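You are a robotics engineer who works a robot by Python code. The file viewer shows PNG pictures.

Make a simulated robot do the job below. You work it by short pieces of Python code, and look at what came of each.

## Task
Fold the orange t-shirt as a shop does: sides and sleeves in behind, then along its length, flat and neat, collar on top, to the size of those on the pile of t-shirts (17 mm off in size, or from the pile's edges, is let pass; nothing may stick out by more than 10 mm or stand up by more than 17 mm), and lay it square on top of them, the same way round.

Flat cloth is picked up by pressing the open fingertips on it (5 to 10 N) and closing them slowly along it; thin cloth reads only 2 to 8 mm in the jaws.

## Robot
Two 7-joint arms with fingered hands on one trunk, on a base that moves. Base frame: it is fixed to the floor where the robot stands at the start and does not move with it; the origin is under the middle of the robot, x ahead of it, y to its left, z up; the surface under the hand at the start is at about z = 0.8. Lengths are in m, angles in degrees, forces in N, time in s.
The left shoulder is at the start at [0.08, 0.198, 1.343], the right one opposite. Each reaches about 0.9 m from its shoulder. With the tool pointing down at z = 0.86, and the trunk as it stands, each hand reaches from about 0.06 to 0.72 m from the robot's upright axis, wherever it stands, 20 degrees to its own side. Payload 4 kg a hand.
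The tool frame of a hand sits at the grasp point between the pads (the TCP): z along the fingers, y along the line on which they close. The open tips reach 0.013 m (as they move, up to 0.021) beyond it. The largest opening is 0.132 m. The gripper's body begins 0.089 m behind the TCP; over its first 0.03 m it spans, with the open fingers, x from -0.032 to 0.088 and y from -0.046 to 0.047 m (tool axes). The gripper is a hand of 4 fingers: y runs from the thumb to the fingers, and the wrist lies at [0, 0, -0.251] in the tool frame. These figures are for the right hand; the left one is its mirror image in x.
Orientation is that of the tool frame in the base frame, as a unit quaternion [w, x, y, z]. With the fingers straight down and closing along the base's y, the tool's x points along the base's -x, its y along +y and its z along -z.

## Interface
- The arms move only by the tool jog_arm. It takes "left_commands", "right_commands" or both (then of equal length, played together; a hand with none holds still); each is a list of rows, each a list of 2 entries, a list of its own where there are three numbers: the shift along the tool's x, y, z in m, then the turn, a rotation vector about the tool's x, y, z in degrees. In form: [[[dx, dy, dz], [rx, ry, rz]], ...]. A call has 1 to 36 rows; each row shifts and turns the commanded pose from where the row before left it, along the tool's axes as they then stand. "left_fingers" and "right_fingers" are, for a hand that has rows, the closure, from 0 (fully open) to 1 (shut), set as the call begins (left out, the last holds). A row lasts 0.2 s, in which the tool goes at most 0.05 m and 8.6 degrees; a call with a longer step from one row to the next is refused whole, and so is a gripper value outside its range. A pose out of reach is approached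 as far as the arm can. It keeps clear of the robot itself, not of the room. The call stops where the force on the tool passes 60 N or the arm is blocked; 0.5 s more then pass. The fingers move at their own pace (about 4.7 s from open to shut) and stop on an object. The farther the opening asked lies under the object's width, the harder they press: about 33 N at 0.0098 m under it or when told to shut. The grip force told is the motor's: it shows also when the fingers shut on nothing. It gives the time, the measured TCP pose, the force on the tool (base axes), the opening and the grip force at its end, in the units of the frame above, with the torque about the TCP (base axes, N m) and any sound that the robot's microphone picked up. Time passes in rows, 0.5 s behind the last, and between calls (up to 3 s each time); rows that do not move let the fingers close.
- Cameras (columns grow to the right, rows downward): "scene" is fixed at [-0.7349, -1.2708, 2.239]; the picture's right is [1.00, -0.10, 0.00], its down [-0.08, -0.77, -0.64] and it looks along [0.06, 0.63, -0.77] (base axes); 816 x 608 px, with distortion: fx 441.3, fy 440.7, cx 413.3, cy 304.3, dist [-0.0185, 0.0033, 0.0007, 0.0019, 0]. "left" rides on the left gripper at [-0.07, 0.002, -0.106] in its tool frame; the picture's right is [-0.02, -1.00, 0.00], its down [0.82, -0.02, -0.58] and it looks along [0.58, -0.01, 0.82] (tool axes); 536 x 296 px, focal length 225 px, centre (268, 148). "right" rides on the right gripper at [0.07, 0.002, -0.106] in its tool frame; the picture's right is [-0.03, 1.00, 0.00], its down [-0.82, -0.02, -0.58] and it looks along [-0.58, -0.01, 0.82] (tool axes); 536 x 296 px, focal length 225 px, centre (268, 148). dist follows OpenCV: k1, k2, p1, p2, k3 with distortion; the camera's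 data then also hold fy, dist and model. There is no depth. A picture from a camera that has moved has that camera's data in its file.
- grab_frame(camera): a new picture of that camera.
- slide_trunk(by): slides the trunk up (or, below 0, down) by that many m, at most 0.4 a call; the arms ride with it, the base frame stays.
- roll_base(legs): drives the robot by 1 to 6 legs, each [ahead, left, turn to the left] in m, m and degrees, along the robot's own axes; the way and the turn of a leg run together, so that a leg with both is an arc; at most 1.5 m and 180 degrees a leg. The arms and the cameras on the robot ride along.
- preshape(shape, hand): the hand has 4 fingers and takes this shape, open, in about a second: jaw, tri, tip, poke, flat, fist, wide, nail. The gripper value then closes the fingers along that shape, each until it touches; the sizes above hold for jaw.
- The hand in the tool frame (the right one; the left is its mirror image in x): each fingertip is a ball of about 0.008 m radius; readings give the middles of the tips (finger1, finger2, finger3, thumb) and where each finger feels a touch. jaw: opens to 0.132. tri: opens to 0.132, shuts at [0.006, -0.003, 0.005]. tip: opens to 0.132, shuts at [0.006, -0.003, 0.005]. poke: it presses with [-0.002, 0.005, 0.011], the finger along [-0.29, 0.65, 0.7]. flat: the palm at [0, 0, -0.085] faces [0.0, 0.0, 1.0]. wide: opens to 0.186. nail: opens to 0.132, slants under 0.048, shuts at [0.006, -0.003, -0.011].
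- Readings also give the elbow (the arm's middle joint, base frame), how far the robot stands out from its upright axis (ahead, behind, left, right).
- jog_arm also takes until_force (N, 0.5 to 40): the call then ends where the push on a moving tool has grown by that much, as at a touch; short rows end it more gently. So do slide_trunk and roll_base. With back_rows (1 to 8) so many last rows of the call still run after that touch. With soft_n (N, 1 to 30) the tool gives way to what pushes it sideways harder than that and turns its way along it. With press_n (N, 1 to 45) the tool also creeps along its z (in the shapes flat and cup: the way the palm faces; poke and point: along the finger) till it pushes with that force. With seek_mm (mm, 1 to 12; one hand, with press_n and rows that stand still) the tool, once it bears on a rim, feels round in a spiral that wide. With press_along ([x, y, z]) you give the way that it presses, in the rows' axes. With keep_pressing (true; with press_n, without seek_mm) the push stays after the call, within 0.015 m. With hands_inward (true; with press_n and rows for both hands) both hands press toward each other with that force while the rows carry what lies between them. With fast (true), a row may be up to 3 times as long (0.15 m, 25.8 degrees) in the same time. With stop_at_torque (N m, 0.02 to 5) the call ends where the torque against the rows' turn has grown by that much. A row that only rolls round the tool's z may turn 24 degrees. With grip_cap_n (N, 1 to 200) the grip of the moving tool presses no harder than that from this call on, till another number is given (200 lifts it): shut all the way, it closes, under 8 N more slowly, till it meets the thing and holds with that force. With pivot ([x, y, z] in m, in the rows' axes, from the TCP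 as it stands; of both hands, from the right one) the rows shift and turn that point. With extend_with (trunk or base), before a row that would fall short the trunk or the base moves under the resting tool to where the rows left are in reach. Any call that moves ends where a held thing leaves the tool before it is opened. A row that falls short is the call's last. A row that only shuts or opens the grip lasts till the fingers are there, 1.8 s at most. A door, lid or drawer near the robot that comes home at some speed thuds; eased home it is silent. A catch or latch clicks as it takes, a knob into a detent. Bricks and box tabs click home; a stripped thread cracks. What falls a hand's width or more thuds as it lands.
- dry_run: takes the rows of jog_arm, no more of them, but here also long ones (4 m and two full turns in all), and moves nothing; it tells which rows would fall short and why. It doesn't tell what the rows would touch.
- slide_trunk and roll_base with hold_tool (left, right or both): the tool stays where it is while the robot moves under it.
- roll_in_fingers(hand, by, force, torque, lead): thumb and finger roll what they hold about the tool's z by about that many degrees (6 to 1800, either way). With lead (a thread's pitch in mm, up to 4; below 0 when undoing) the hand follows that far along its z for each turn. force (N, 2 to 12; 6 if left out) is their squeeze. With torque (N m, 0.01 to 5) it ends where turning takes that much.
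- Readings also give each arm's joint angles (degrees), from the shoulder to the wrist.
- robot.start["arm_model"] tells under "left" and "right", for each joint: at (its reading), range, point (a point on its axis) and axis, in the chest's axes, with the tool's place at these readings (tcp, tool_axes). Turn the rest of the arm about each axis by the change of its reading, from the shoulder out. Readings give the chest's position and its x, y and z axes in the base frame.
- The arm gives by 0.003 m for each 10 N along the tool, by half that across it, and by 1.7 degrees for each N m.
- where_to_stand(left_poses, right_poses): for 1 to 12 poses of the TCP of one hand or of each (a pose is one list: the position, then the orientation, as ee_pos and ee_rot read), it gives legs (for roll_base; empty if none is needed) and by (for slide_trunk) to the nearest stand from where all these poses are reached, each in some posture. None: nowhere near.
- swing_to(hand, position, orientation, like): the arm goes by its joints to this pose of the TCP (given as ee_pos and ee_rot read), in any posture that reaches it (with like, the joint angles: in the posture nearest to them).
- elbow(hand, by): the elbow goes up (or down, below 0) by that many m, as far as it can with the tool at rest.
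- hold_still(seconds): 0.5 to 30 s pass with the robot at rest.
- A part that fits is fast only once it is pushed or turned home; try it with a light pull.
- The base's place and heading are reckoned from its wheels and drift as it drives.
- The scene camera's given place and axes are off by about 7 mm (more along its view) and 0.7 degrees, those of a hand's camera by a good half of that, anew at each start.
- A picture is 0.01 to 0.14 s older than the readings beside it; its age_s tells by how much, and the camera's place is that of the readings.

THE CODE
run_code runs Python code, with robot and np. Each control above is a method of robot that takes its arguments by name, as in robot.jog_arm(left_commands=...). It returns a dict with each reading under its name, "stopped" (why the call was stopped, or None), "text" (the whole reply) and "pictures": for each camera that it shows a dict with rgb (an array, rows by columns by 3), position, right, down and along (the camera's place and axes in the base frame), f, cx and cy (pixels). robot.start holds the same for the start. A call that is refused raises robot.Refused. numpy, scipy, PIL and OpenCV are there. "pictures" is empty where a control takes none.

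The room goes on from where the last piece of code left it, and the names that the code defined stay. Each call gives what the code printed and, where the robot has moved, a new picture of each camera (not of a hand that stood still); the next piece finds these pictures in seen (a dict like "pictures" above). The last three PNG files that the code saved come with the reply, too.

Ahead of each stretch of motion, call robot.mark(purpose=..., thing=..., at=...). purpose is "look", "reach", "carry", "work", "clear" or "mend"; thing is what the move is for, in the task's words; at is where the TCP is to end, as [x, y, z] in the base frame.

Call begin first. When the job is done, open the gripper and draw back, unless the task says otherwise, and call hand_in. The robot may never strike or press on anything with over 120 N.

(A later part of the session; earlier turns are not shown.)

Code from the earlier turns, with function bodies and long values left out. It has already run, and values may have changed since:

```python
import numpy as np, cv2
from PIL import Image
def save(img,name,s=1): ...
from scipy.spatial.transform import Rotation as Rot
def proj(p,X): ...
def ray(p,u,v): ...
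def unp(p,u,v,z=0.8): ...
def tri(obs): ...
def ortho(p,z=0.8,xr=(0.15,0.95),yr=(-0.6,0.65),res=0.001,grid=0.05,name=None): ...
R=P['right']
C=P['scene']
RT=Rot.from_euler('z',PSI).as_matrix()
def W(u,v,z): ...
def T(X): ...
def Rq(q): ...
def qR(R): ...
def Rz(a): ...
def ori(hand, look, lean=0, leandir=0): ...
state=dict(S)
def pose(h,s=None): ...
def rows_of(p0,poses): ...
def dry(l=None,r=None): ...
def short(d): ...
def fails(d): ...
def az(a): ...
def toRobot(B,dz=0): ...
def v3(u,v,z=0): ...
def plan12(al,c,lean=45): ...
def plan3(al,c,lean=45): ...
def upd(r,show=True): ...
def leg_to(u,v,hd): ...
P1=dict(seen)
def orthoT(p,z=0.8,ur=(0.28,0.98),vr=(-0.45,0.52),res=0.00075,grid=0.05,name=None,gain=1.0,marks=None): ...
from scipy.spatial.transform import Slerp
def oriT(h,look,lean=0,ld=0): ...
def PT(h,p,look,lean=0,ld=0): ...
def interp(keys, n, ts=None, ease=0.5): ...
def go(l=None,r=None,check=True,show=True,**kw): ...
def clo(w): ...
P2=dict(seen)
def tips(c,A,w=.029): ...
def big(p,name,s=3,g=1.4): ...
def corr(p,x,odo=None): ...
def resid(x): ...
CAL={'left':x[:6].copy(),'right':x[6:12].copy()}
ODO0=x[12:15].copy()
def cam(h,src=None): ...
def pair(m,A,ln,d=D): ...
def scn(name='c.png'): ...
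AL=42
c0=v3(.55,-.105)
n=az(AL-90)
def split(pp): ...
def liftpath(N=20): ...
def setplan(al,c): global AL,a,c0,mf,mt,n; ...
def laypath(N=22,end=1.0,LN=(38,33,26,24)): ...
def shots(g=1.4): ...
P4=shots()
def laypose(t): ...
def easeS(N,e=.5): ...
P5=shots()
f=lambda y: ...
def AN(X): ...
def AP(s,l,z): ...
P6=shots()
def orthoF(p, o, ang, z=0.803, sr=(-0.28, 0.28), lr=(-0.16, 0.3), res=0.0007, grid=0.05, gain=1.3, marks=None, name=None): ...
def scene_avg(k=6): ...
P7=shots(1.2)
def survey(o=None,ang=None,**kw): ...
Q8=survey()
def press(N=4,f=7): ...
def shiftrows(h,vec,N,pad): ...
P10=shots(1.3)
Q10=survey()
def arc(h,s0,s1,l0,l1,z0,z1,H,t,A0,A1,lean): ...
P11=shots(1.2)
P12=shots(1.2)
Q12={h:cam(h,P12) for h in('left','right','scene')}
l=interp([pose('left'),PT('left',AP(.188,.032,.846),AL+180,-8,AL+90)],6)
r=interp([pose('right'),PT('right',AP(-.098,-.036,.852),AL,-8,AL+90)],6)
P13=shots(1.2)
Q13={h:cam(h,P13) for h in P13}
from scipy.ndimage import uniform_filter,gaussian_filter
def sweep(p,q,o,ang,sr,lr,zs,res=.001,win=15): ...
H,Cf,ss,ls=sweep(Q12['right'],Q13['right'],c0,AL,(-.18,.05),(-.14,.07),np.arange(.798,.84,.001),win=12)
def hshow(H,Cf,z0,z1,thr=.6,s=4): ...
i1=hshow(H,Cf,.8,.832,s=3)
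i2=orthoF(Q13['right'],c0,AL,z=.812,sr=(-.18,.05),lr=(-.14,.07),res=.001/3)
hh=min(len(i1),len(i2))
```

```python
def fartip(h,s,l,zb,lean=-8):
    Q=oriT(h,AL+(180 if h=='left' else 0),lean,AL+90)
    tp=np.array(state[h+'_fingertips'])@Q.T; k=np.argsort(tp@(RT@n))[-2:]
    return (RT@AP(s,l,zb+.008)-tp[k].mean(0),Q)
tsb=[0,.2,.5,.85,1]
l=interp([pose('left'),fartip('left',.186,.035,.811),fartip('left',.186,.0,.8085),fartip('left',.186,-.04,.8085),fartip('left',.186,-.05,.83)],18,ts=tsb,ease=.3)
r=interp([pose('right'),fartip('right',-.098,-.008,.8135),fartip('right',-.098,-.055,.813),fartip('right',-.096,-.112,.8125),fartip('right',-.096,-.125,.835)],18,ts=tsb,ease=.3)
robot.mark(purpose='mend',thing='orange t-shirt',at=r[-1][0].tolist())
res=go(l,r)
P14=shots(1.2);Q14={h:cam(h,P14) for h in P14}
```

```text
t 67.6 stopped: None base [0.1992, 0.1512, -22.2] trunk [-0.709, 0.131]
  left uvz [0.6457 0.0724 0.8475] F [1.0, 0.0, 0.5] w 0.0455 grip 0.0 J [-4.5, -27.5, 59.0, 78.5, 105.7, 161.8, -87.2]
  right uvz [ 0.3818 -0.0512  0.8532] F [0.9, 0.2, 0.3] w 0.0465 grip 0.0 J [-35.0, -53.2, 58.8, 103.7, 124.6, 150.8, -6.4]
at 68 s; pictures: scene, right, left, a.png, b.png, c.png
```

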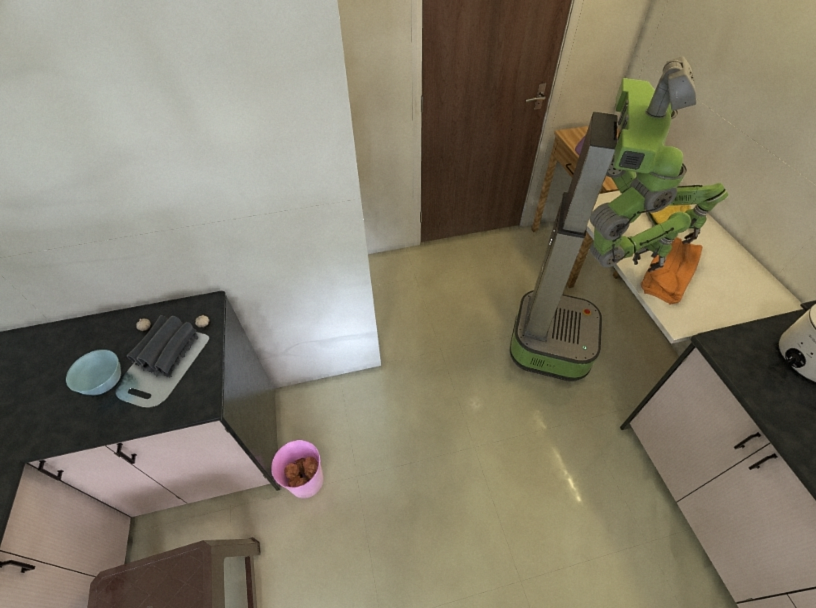

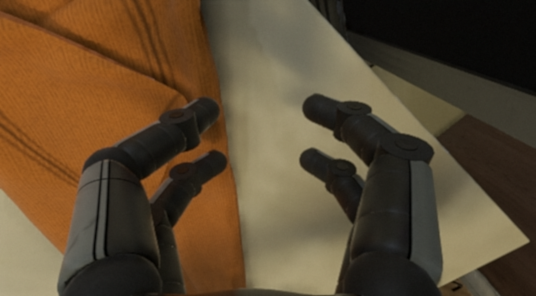

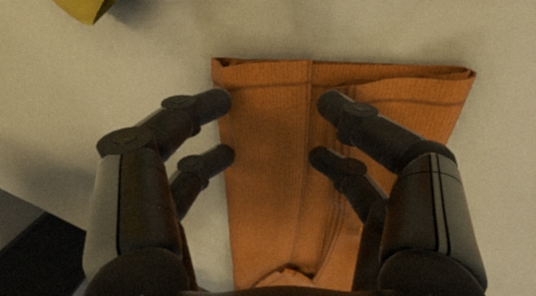

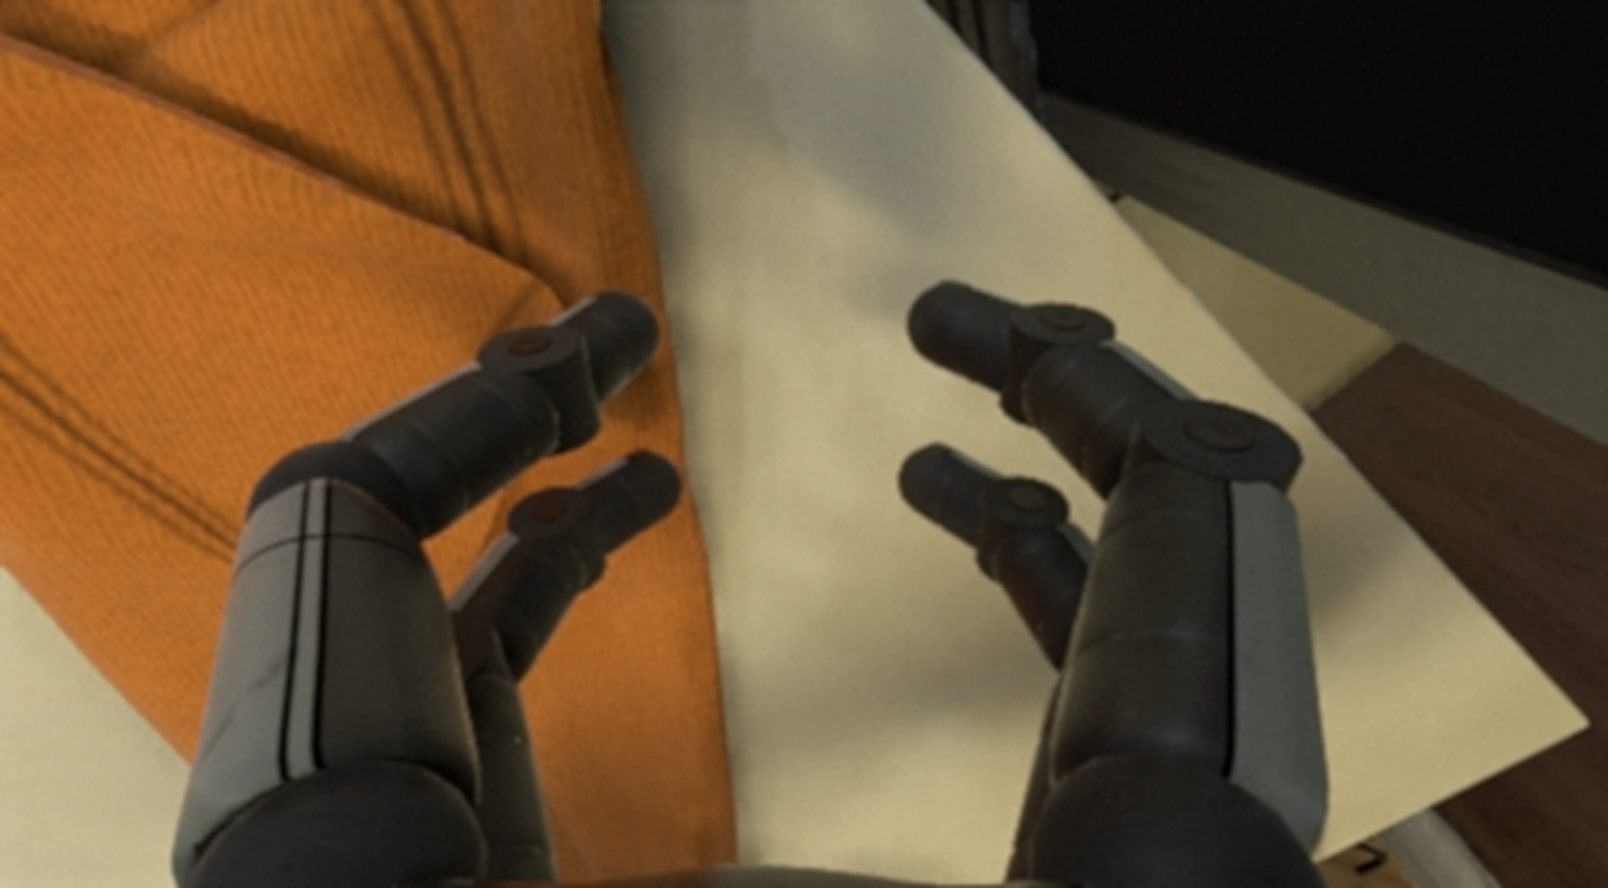

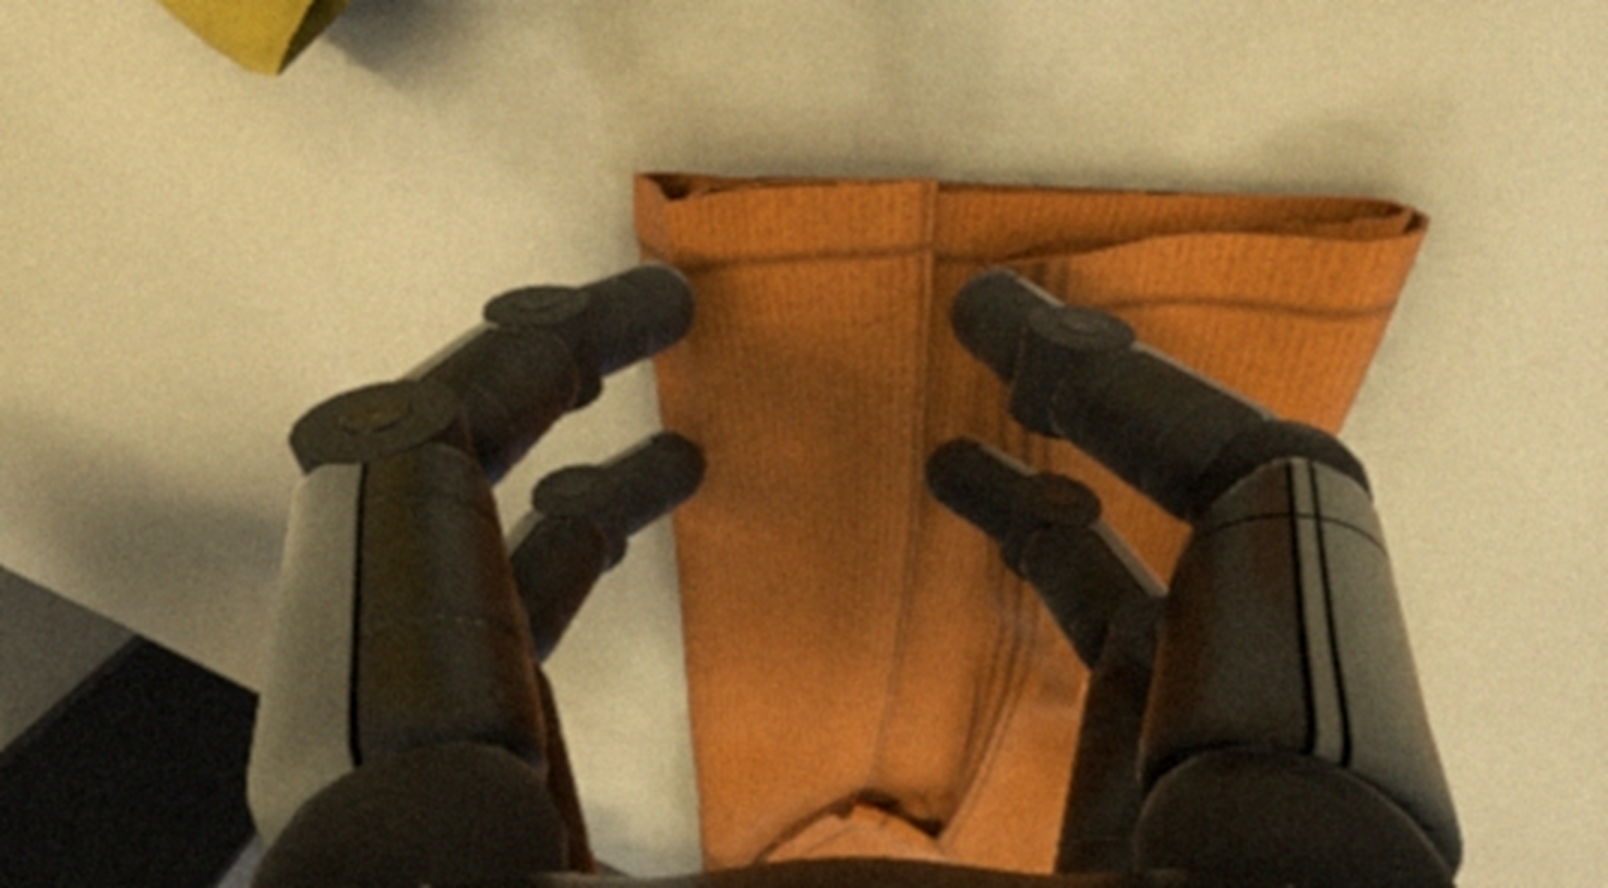

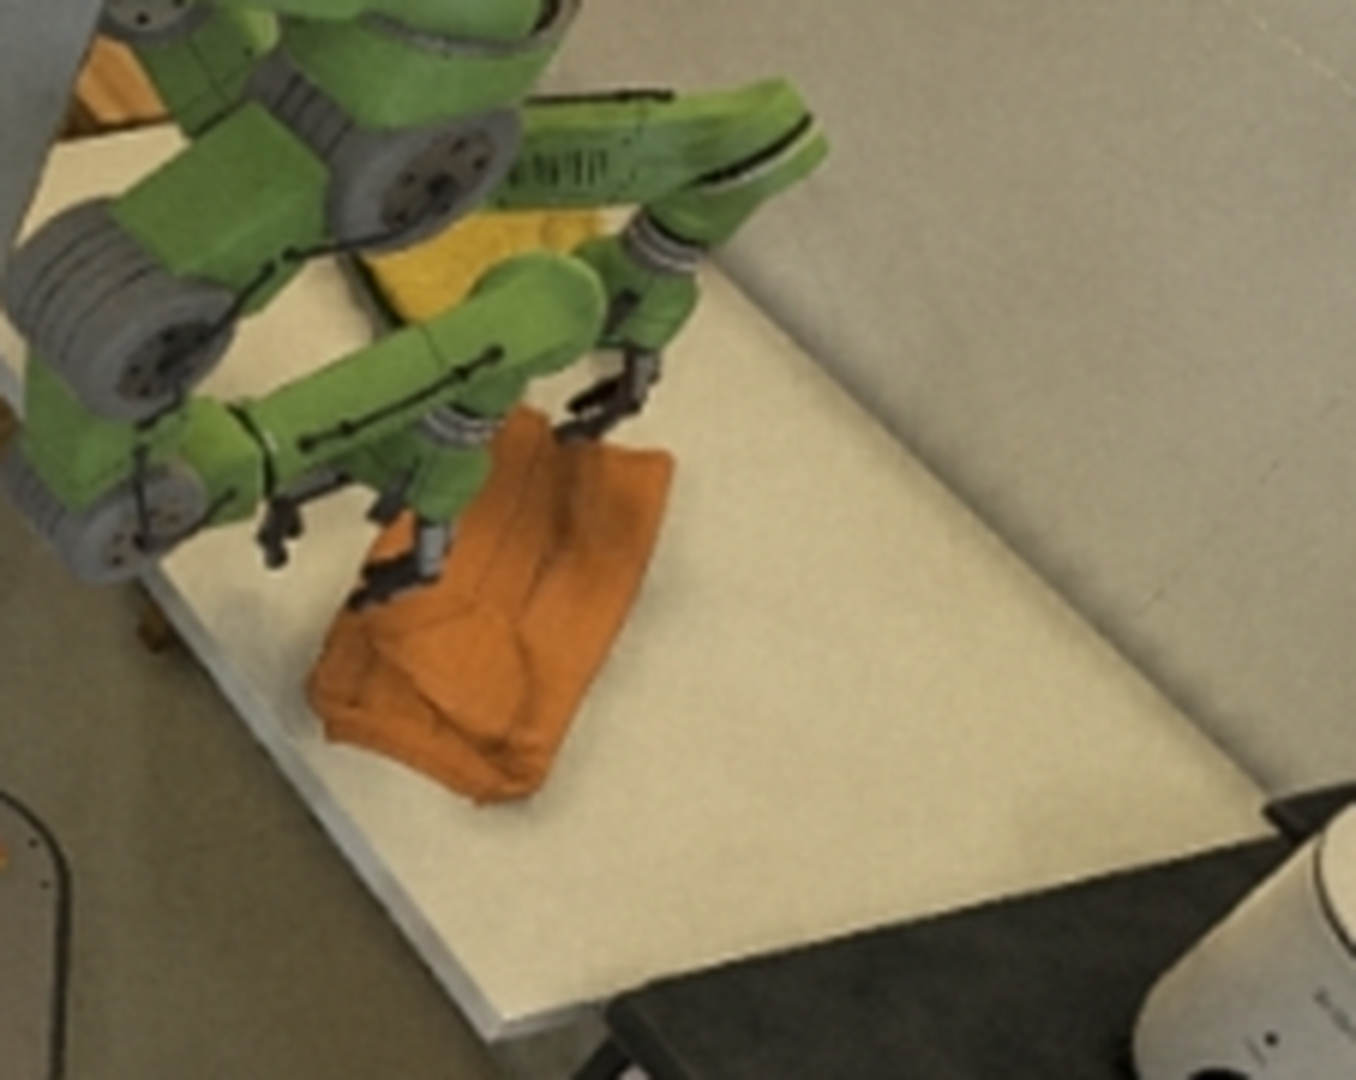

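```python
Q14=survey(z=.806,lr=(-.2,.15))
```

```text
at 68 s; pictures: a.png, b.png, c.png
```

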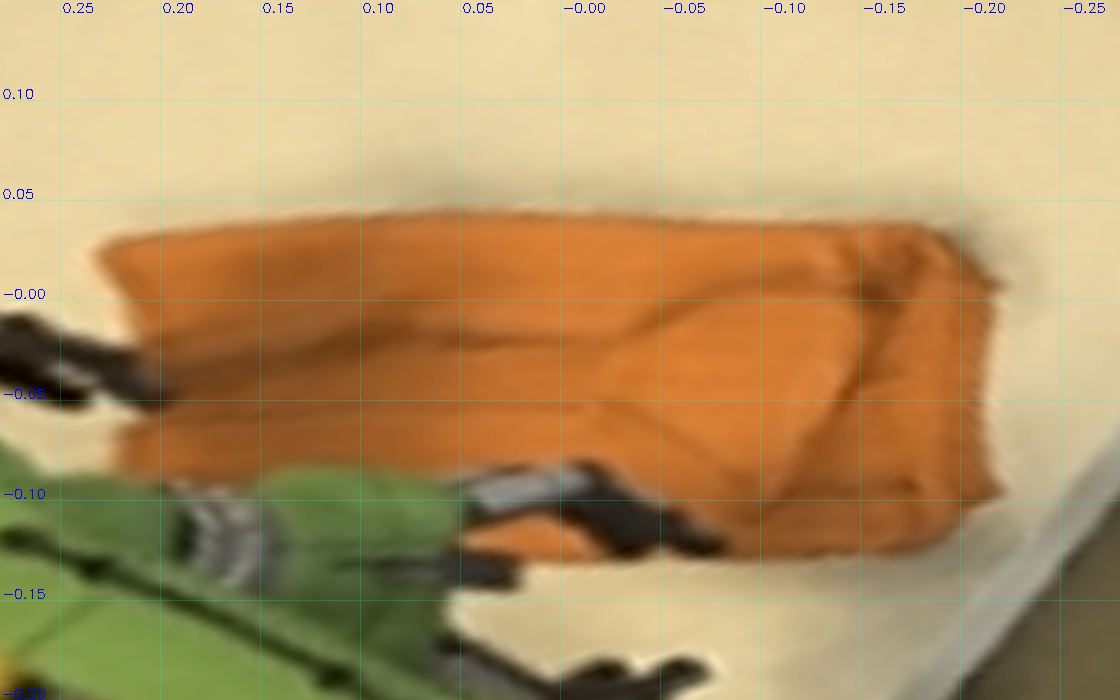

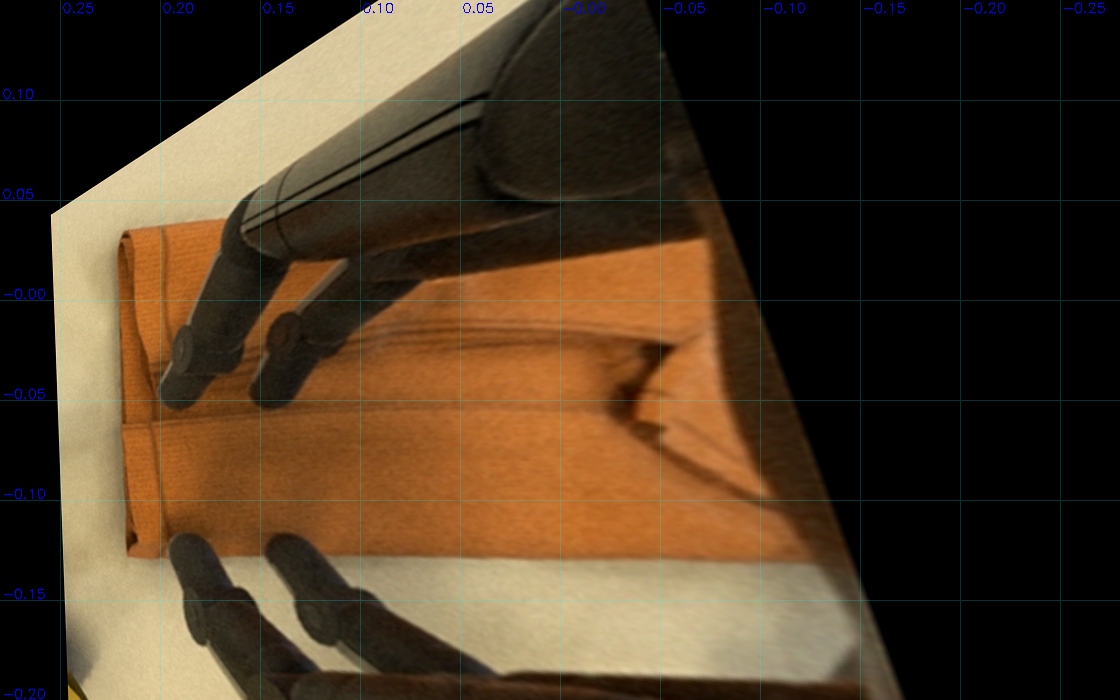

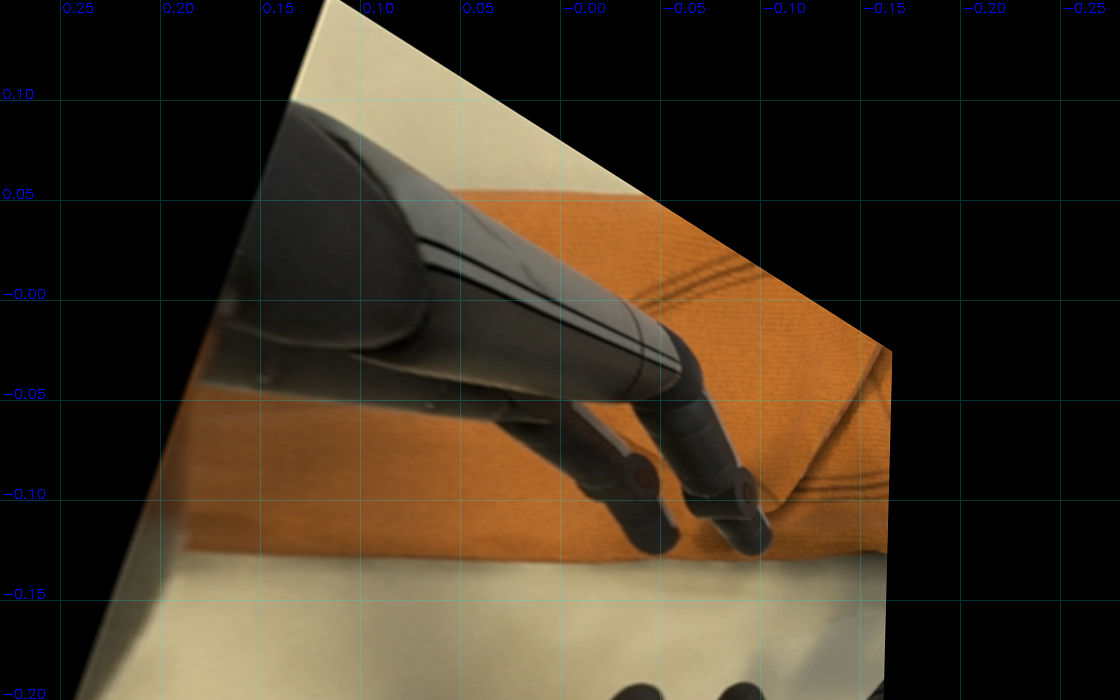

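```python
L1=cam('left',P1);L6=cam('left',P6);L7=cam('left',P7);L14=Q14['left'];R0c=corr(R,CAL['right'],ODO0)
X,e=tri([(L1,505/3,320/3),(L6,190/3,281/3),(L7,257/3,260/3),(L14,277/3,73/3)]);print('near right',T(X).round(4),e)
# composite scene picture of the pile from all states
scs=[C,P1['scene'],P4['scene'],P5['scene'],P6['scene'],P10['scene'],P11['scene'],P13['scene'],Q8['scene'],Q10['scene'],P2['scene']]
st=np.array([s['rgb'][190:240,640:710].astype(float) for s in scs])
yel=(st[...,0]-st[...,2]);best=np.sort(yel,0)
ok=(st[...,0]>st[...,1]+3)
w=ok[...,None]*1.0+1e-4
comp=(st*w).sum(0)/w.sum(0)
Cc=corr(C,CAL['scene']);Cc['rgb']=C['rgb'].copy();Cc['rgb'][190:240,640:710]=comp.astype(np.uint8)
ims=[]
for z in(.822,.830):
    kw=dict(z=z,ur=(.58,.92),vr=(.1,.42),res=.0006,gain=1.2)
    ims.append(np.hstack([orthoT(Cc,**kw),orthoT(L1,**kw),orthoT(R0c,**kw)]))
Image.fromarray(np.vstack(ims)).save('a.png')
```

```text
near right [0.6208 0.1828 0.8367] [array([ 0.7, -1.6]), array([-1.9,  0.4]), array([-1.5,  0.2]), array([-3.1, -0.4])]
at 68 s; pictures: a.png
```

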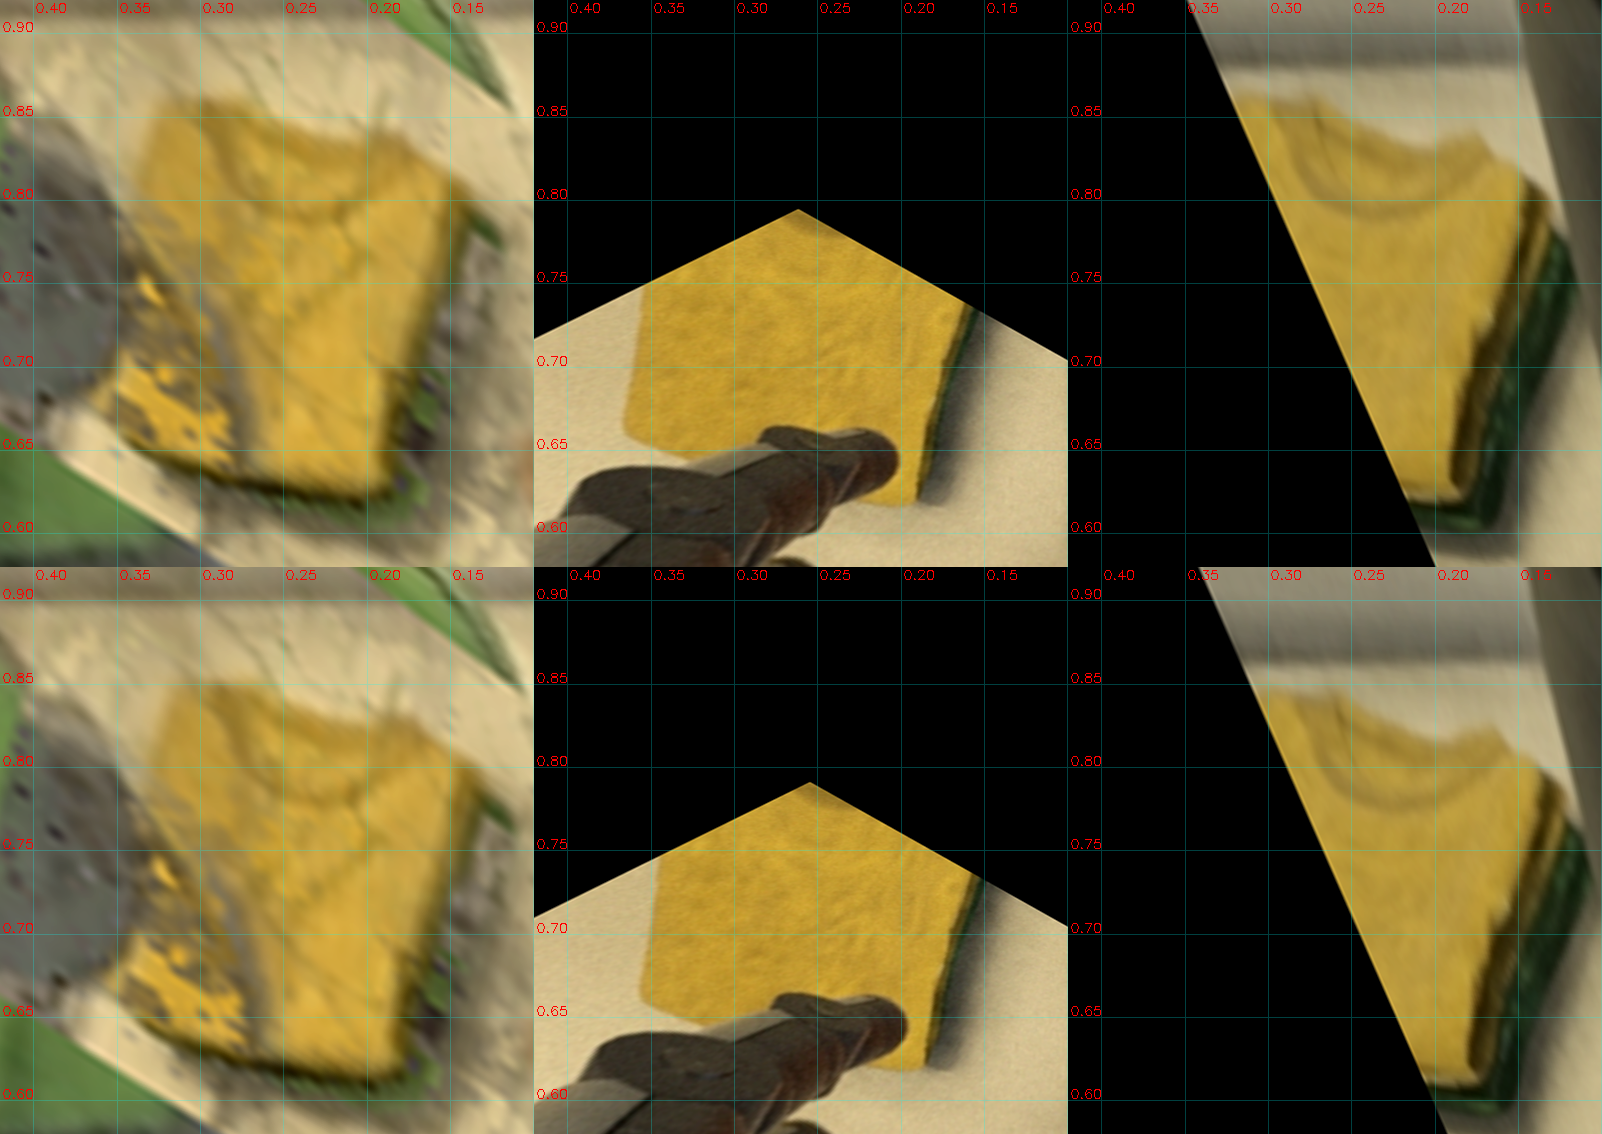

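```python
def hp(h,o,A,s,l,z,lean=0,splay=3):
    # hand side by side, closing along the shirt's length A; leaning back along -A
    aa=az(A);nn=az(A-90)
    Q=ori(h,A-90 if h=='left' else A+90,splay,A+90 if h=='left' else A-90)
    Q=Rot.from_rotvec(Rz(A+180)@np.array([0,1.,0])*np.radians(lean)).as_matrix()@Q
    return (RT@(v3(o[0],o[1],z)+s*aa+l*nn),RT@Q)
def lenplan(lean=20):
    out=[]
    seq=[(.19,.93,0),(.19,.817,0),(.15,.87,2),(.08,.94,6),(.01,.98,10),(-.06,.94,14),(-.13,.87,18),(-.175,.835,lean),(-.175,.85,-8),(-.25,.835,-8),(-.2,.9,0),(0,.9,0),(0,.82,0),(0,.95,10),(0,1.07,30)]
    return [hp('left',c0,AL,s,-.103,z,ln) for s,z,ln in seq],[hp('right',c0,AL,s,.012,z,ln) for s,z,ln in seq]
x_,y_,h_=state['robot x, y, heading'];Bc=T(v3(x_,y_));print(Bc,h_-9)
def asNow(B,dz=0):
    # poses (base frame) as they would be from stand B, moved to the present stand
    x_,y_,h_=state['robot x, y, heading'];Q=Rz(h_-(B[2]+9));ob=W(B[0],B[1],dz)
    return lambda pq:(Q@(pq[0]-ob)+v3(x_,y_),Q@pq[1])
Lp,Rp=lenplan()
for B in [(.14,-.20,25),(.12,-.20,25),(.12,-.24,30),(.10,-.22,28),(.13,-.27,34),(.10,-.16,22)]:
  for dz in(0,.045):
    f=asNow(B,dz);print(B,dz,fails(dry([f(p) for p in Lp],[f(p) for p in Rp])))
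```

```text
[0.22040041 0.11817673 0.        ] -31.2
(0.14, -0.2, 25) 0 {}
(0.14, -0.2, 25) 0.045 {}
(0.12, -0.2, 25) 0 {}
(0.12, -0.2, 25) 0.045 {}
(0.12, -0.24, 30) 0 {}
(0.12, -0.24, 30) 0.045 {}
(0.1, -0.22, 28) 0 {}
(0.1, -0.22, 28) 0.045 {}
(0.13, -0.27, 34) 0 {}
(0.13, -0.27, 34) 0.045 {}
(0.1, -0.16, 22) 0 {'right': ([8, 9], "row 8: the arm would meet the robot's body")}
(0.1, -0.16, 22) 0.045 {'right': ([8, 9], "row 8: the arm would meet the robot's body")}
at 68 s; pictures: scene
```

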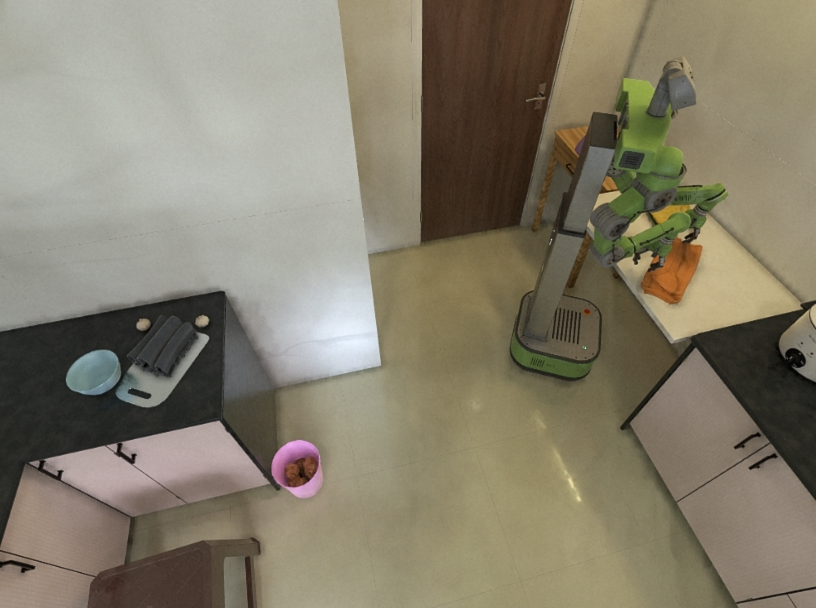

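```python
B3=(.12,-.24,30);f=asNow(B3)
tl=f(hp('left',c0,AL,.16,-.108,.93));tr=f(hp('right',c0,AL,.16,.018,.93))
def via(h,t,up=.05,fr=.15):
    p,Q=pose(h);m=p+(t[0]-p)*fr;m[2]=p[2]+up
    return (m,Slerp([0,1],Rot.from_matrix([Q,t[1]]))(.2).as_matrix())
l=interp([pose('left'),via('left',tl),tl],14,ts=[0,.25,1],ease=.4);r=interp([pose('right'),via('right',tr),tr],14,ts=[0,.25,1],ease=.4)
print(T(tl[0]),T(tr[0]),min(np.linalg.norm(p[0]-q[0]) for p,q in zip(l,r)))
robot.mark(purpose='reach',thing='orange t-shirt',at=hp('right',c0,AL,.19,.01,.817)[0].tolist())
go(l,r,left_fingers=clo(.038),right_fingers=clo(.038))
Q15={h:corr(robot.grab_frame(camera=h)['pictures'][h],CAL[h]) for h in('left','right')};Q15['scene']=scene_avg()
lg=leg_to(*B3);print(lg)
res=upd(robot.roll_base(legs=[lg]))
Q16=survey(z=.806,lr=(-.2,.15))
```

```text
[ 0.733863   -0.15659415  0.93      ] [ 0.6882983  -0.27406695  0.93      ] 0.12599999999999997
t 71.5 stopped: None base [0.1992, 0.1512, -22.2] trunk [-0.703, 0.137]
  left uvz [ 0.7348 -0.1576  0.9296] F [-1.2, -0.3, 2.0] w 0.0382 grip 0.1 J [-17.2, 25.4, 29.7, 60.8, 118.9, 152.4, -35.5]
  right uvz [ 0.688  -0.2753  0.9282] F [-0.9, -0.3, 1.8] w 0.0377 grip 0.0 J [-9.8, 19.8, 53.1, 34.0, 132.4, 135.9, -49.9]
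[-0.10139610332530223, -0.37687058113965355, 61.2]
t 74.5 stopped: None base [0.1602, -0.2248, 39.8] trunk [-0.709, 0.131]
  left uvz [0.6069 0.0791 0.9295] F [-0.7, -1.2, 0.7] w 0.0382 grip 0.2 J [-17.1, 25.5, 29.6, 60.8, 119.0, 152.3, -35.4]
  right uvz [ 0.6888 -0.0175  0.928 ] F [0.0, 0.5, -0.6] w 0.0377 grip 0.0 J [-9.8, 20.0, 52.9, 33.9, 132.4, 135.8, -49.8]
at 75 s; pictures: scene, right, left, a.png, b.png, c.png
```

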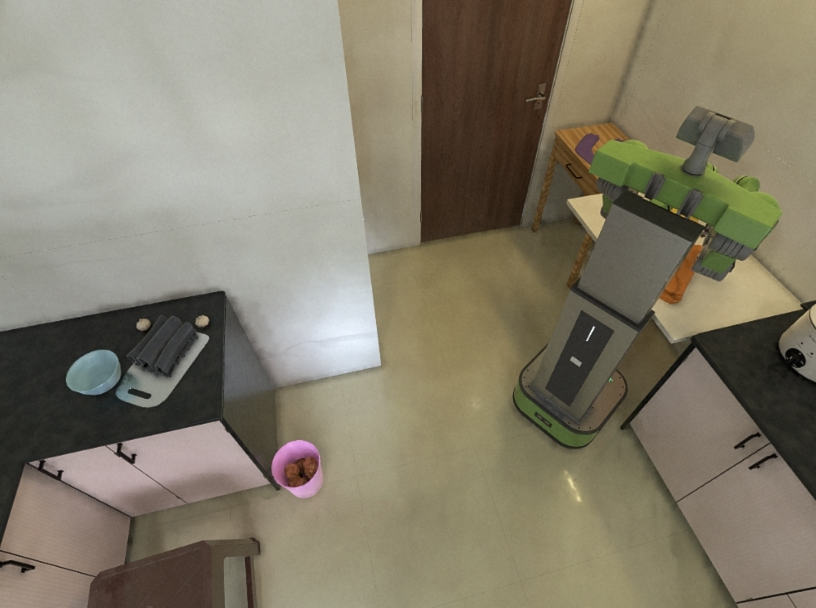

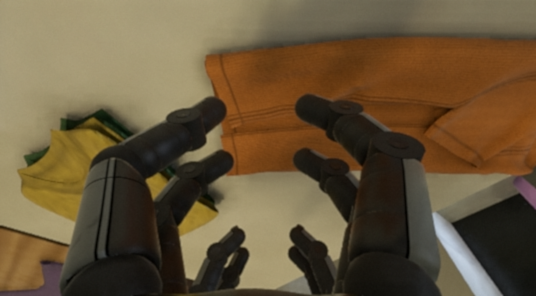

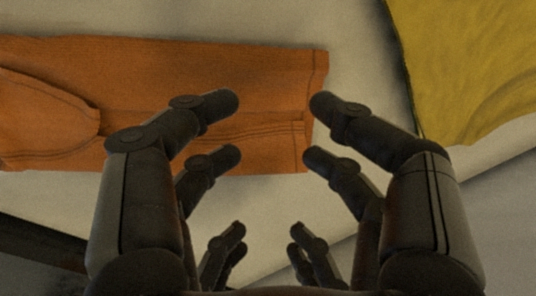

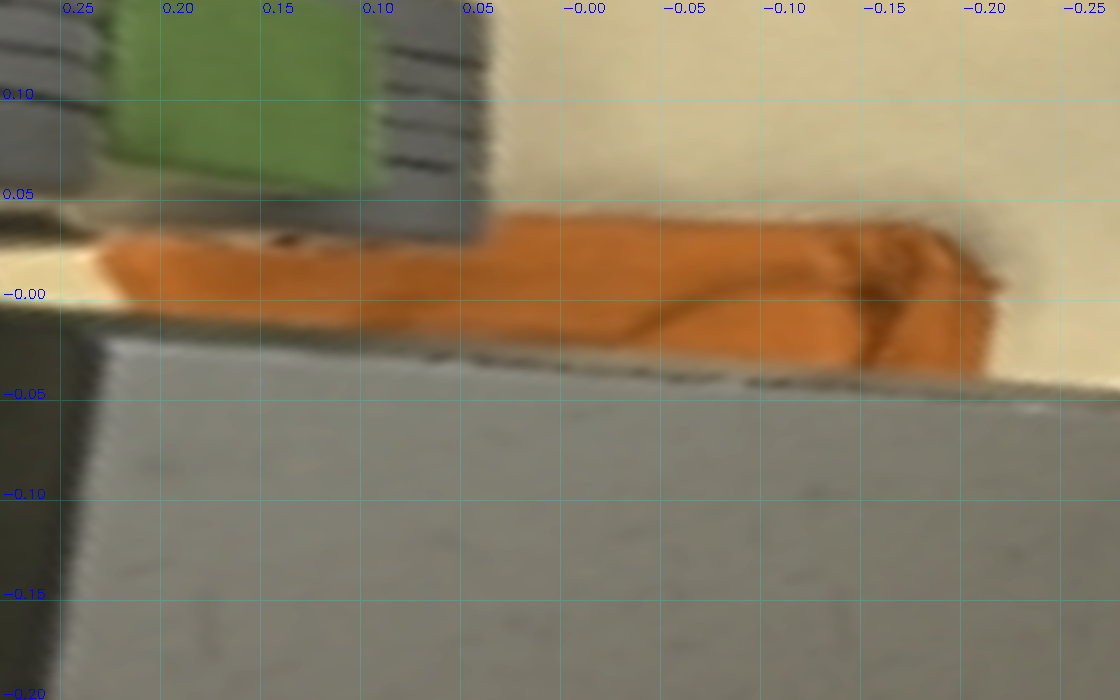

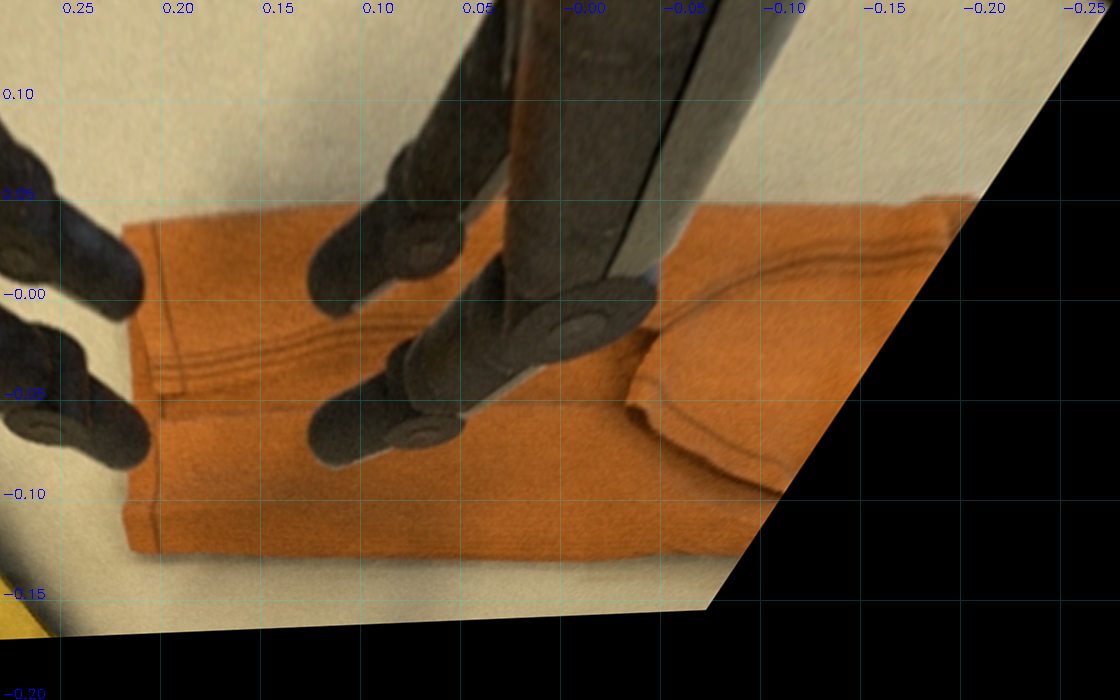

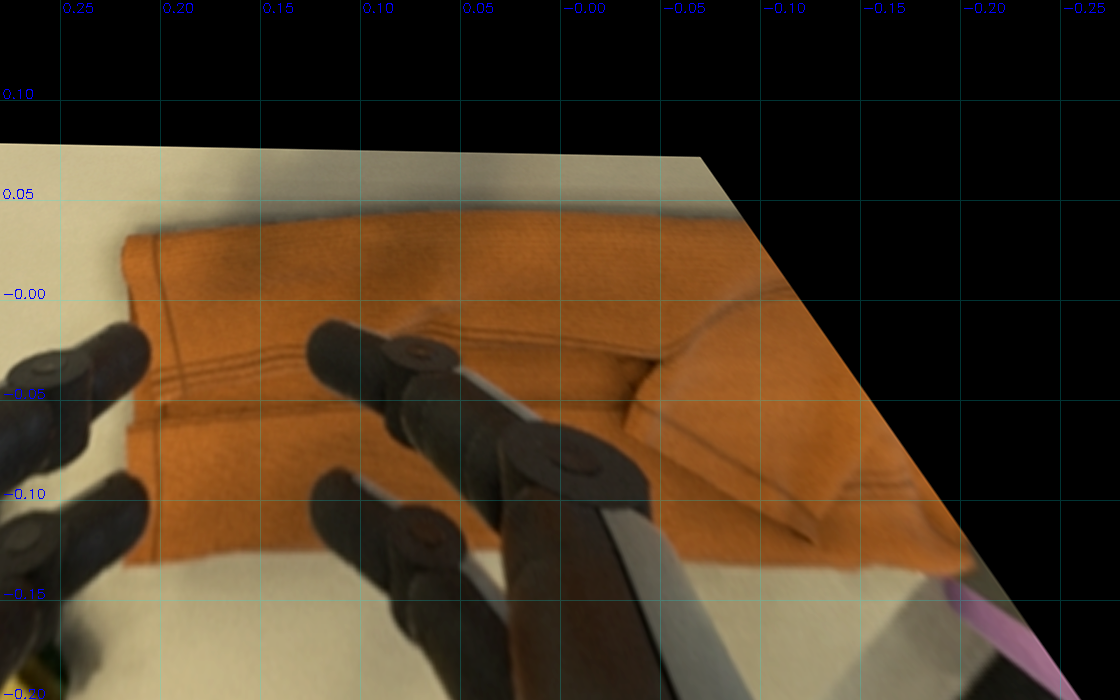

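```python
H,Cf,ss,ls=sweep(Q16['left'],Q16['right'],c0,AL,(-.2,.24),(-.15,.07),np.arange(.798,.84,.001),win=12)
i1=hshow(H,Cf,.8,.832,s=3,thr=.55)
i2=orthoF(Q15['scene'],c0,AL,z=.808,sr=(-.24,.24),lr=(-.15,.07),res=.001/3*480/440,gain=1.1)
ww=min(i1.shape[1],i2.shape[1]);Image.fromarray(np.vstack([i1[:,:ww],i2[:,:ww]])).save('a.png')
Image.fromarray(np.vstack([np.array(Image.fromarray(np.clip(Q16[h]['rgb']*1.4,0,255).astype(np.uint8)).resize((1608,888),Image.LANCZOS))[:720] for h in('left','right')])).save('b.png')
ims=[]
for z in(.818,.828):
    kw=dict(z=z,ur=(.58,.92),vr=(.1,.42),res=.0006,gain=1.3)
    ims.append(np.hstack([orthoT(Q16['left'],**kw),orthoT(Q16['right'],**kw),orthoT(Q15['scene'],**kw)]))
Image.fromarray(np.vstack(ims)).save('c.png')
```

```text
at 75 s; pictures: a.png, b.png, c.png
```

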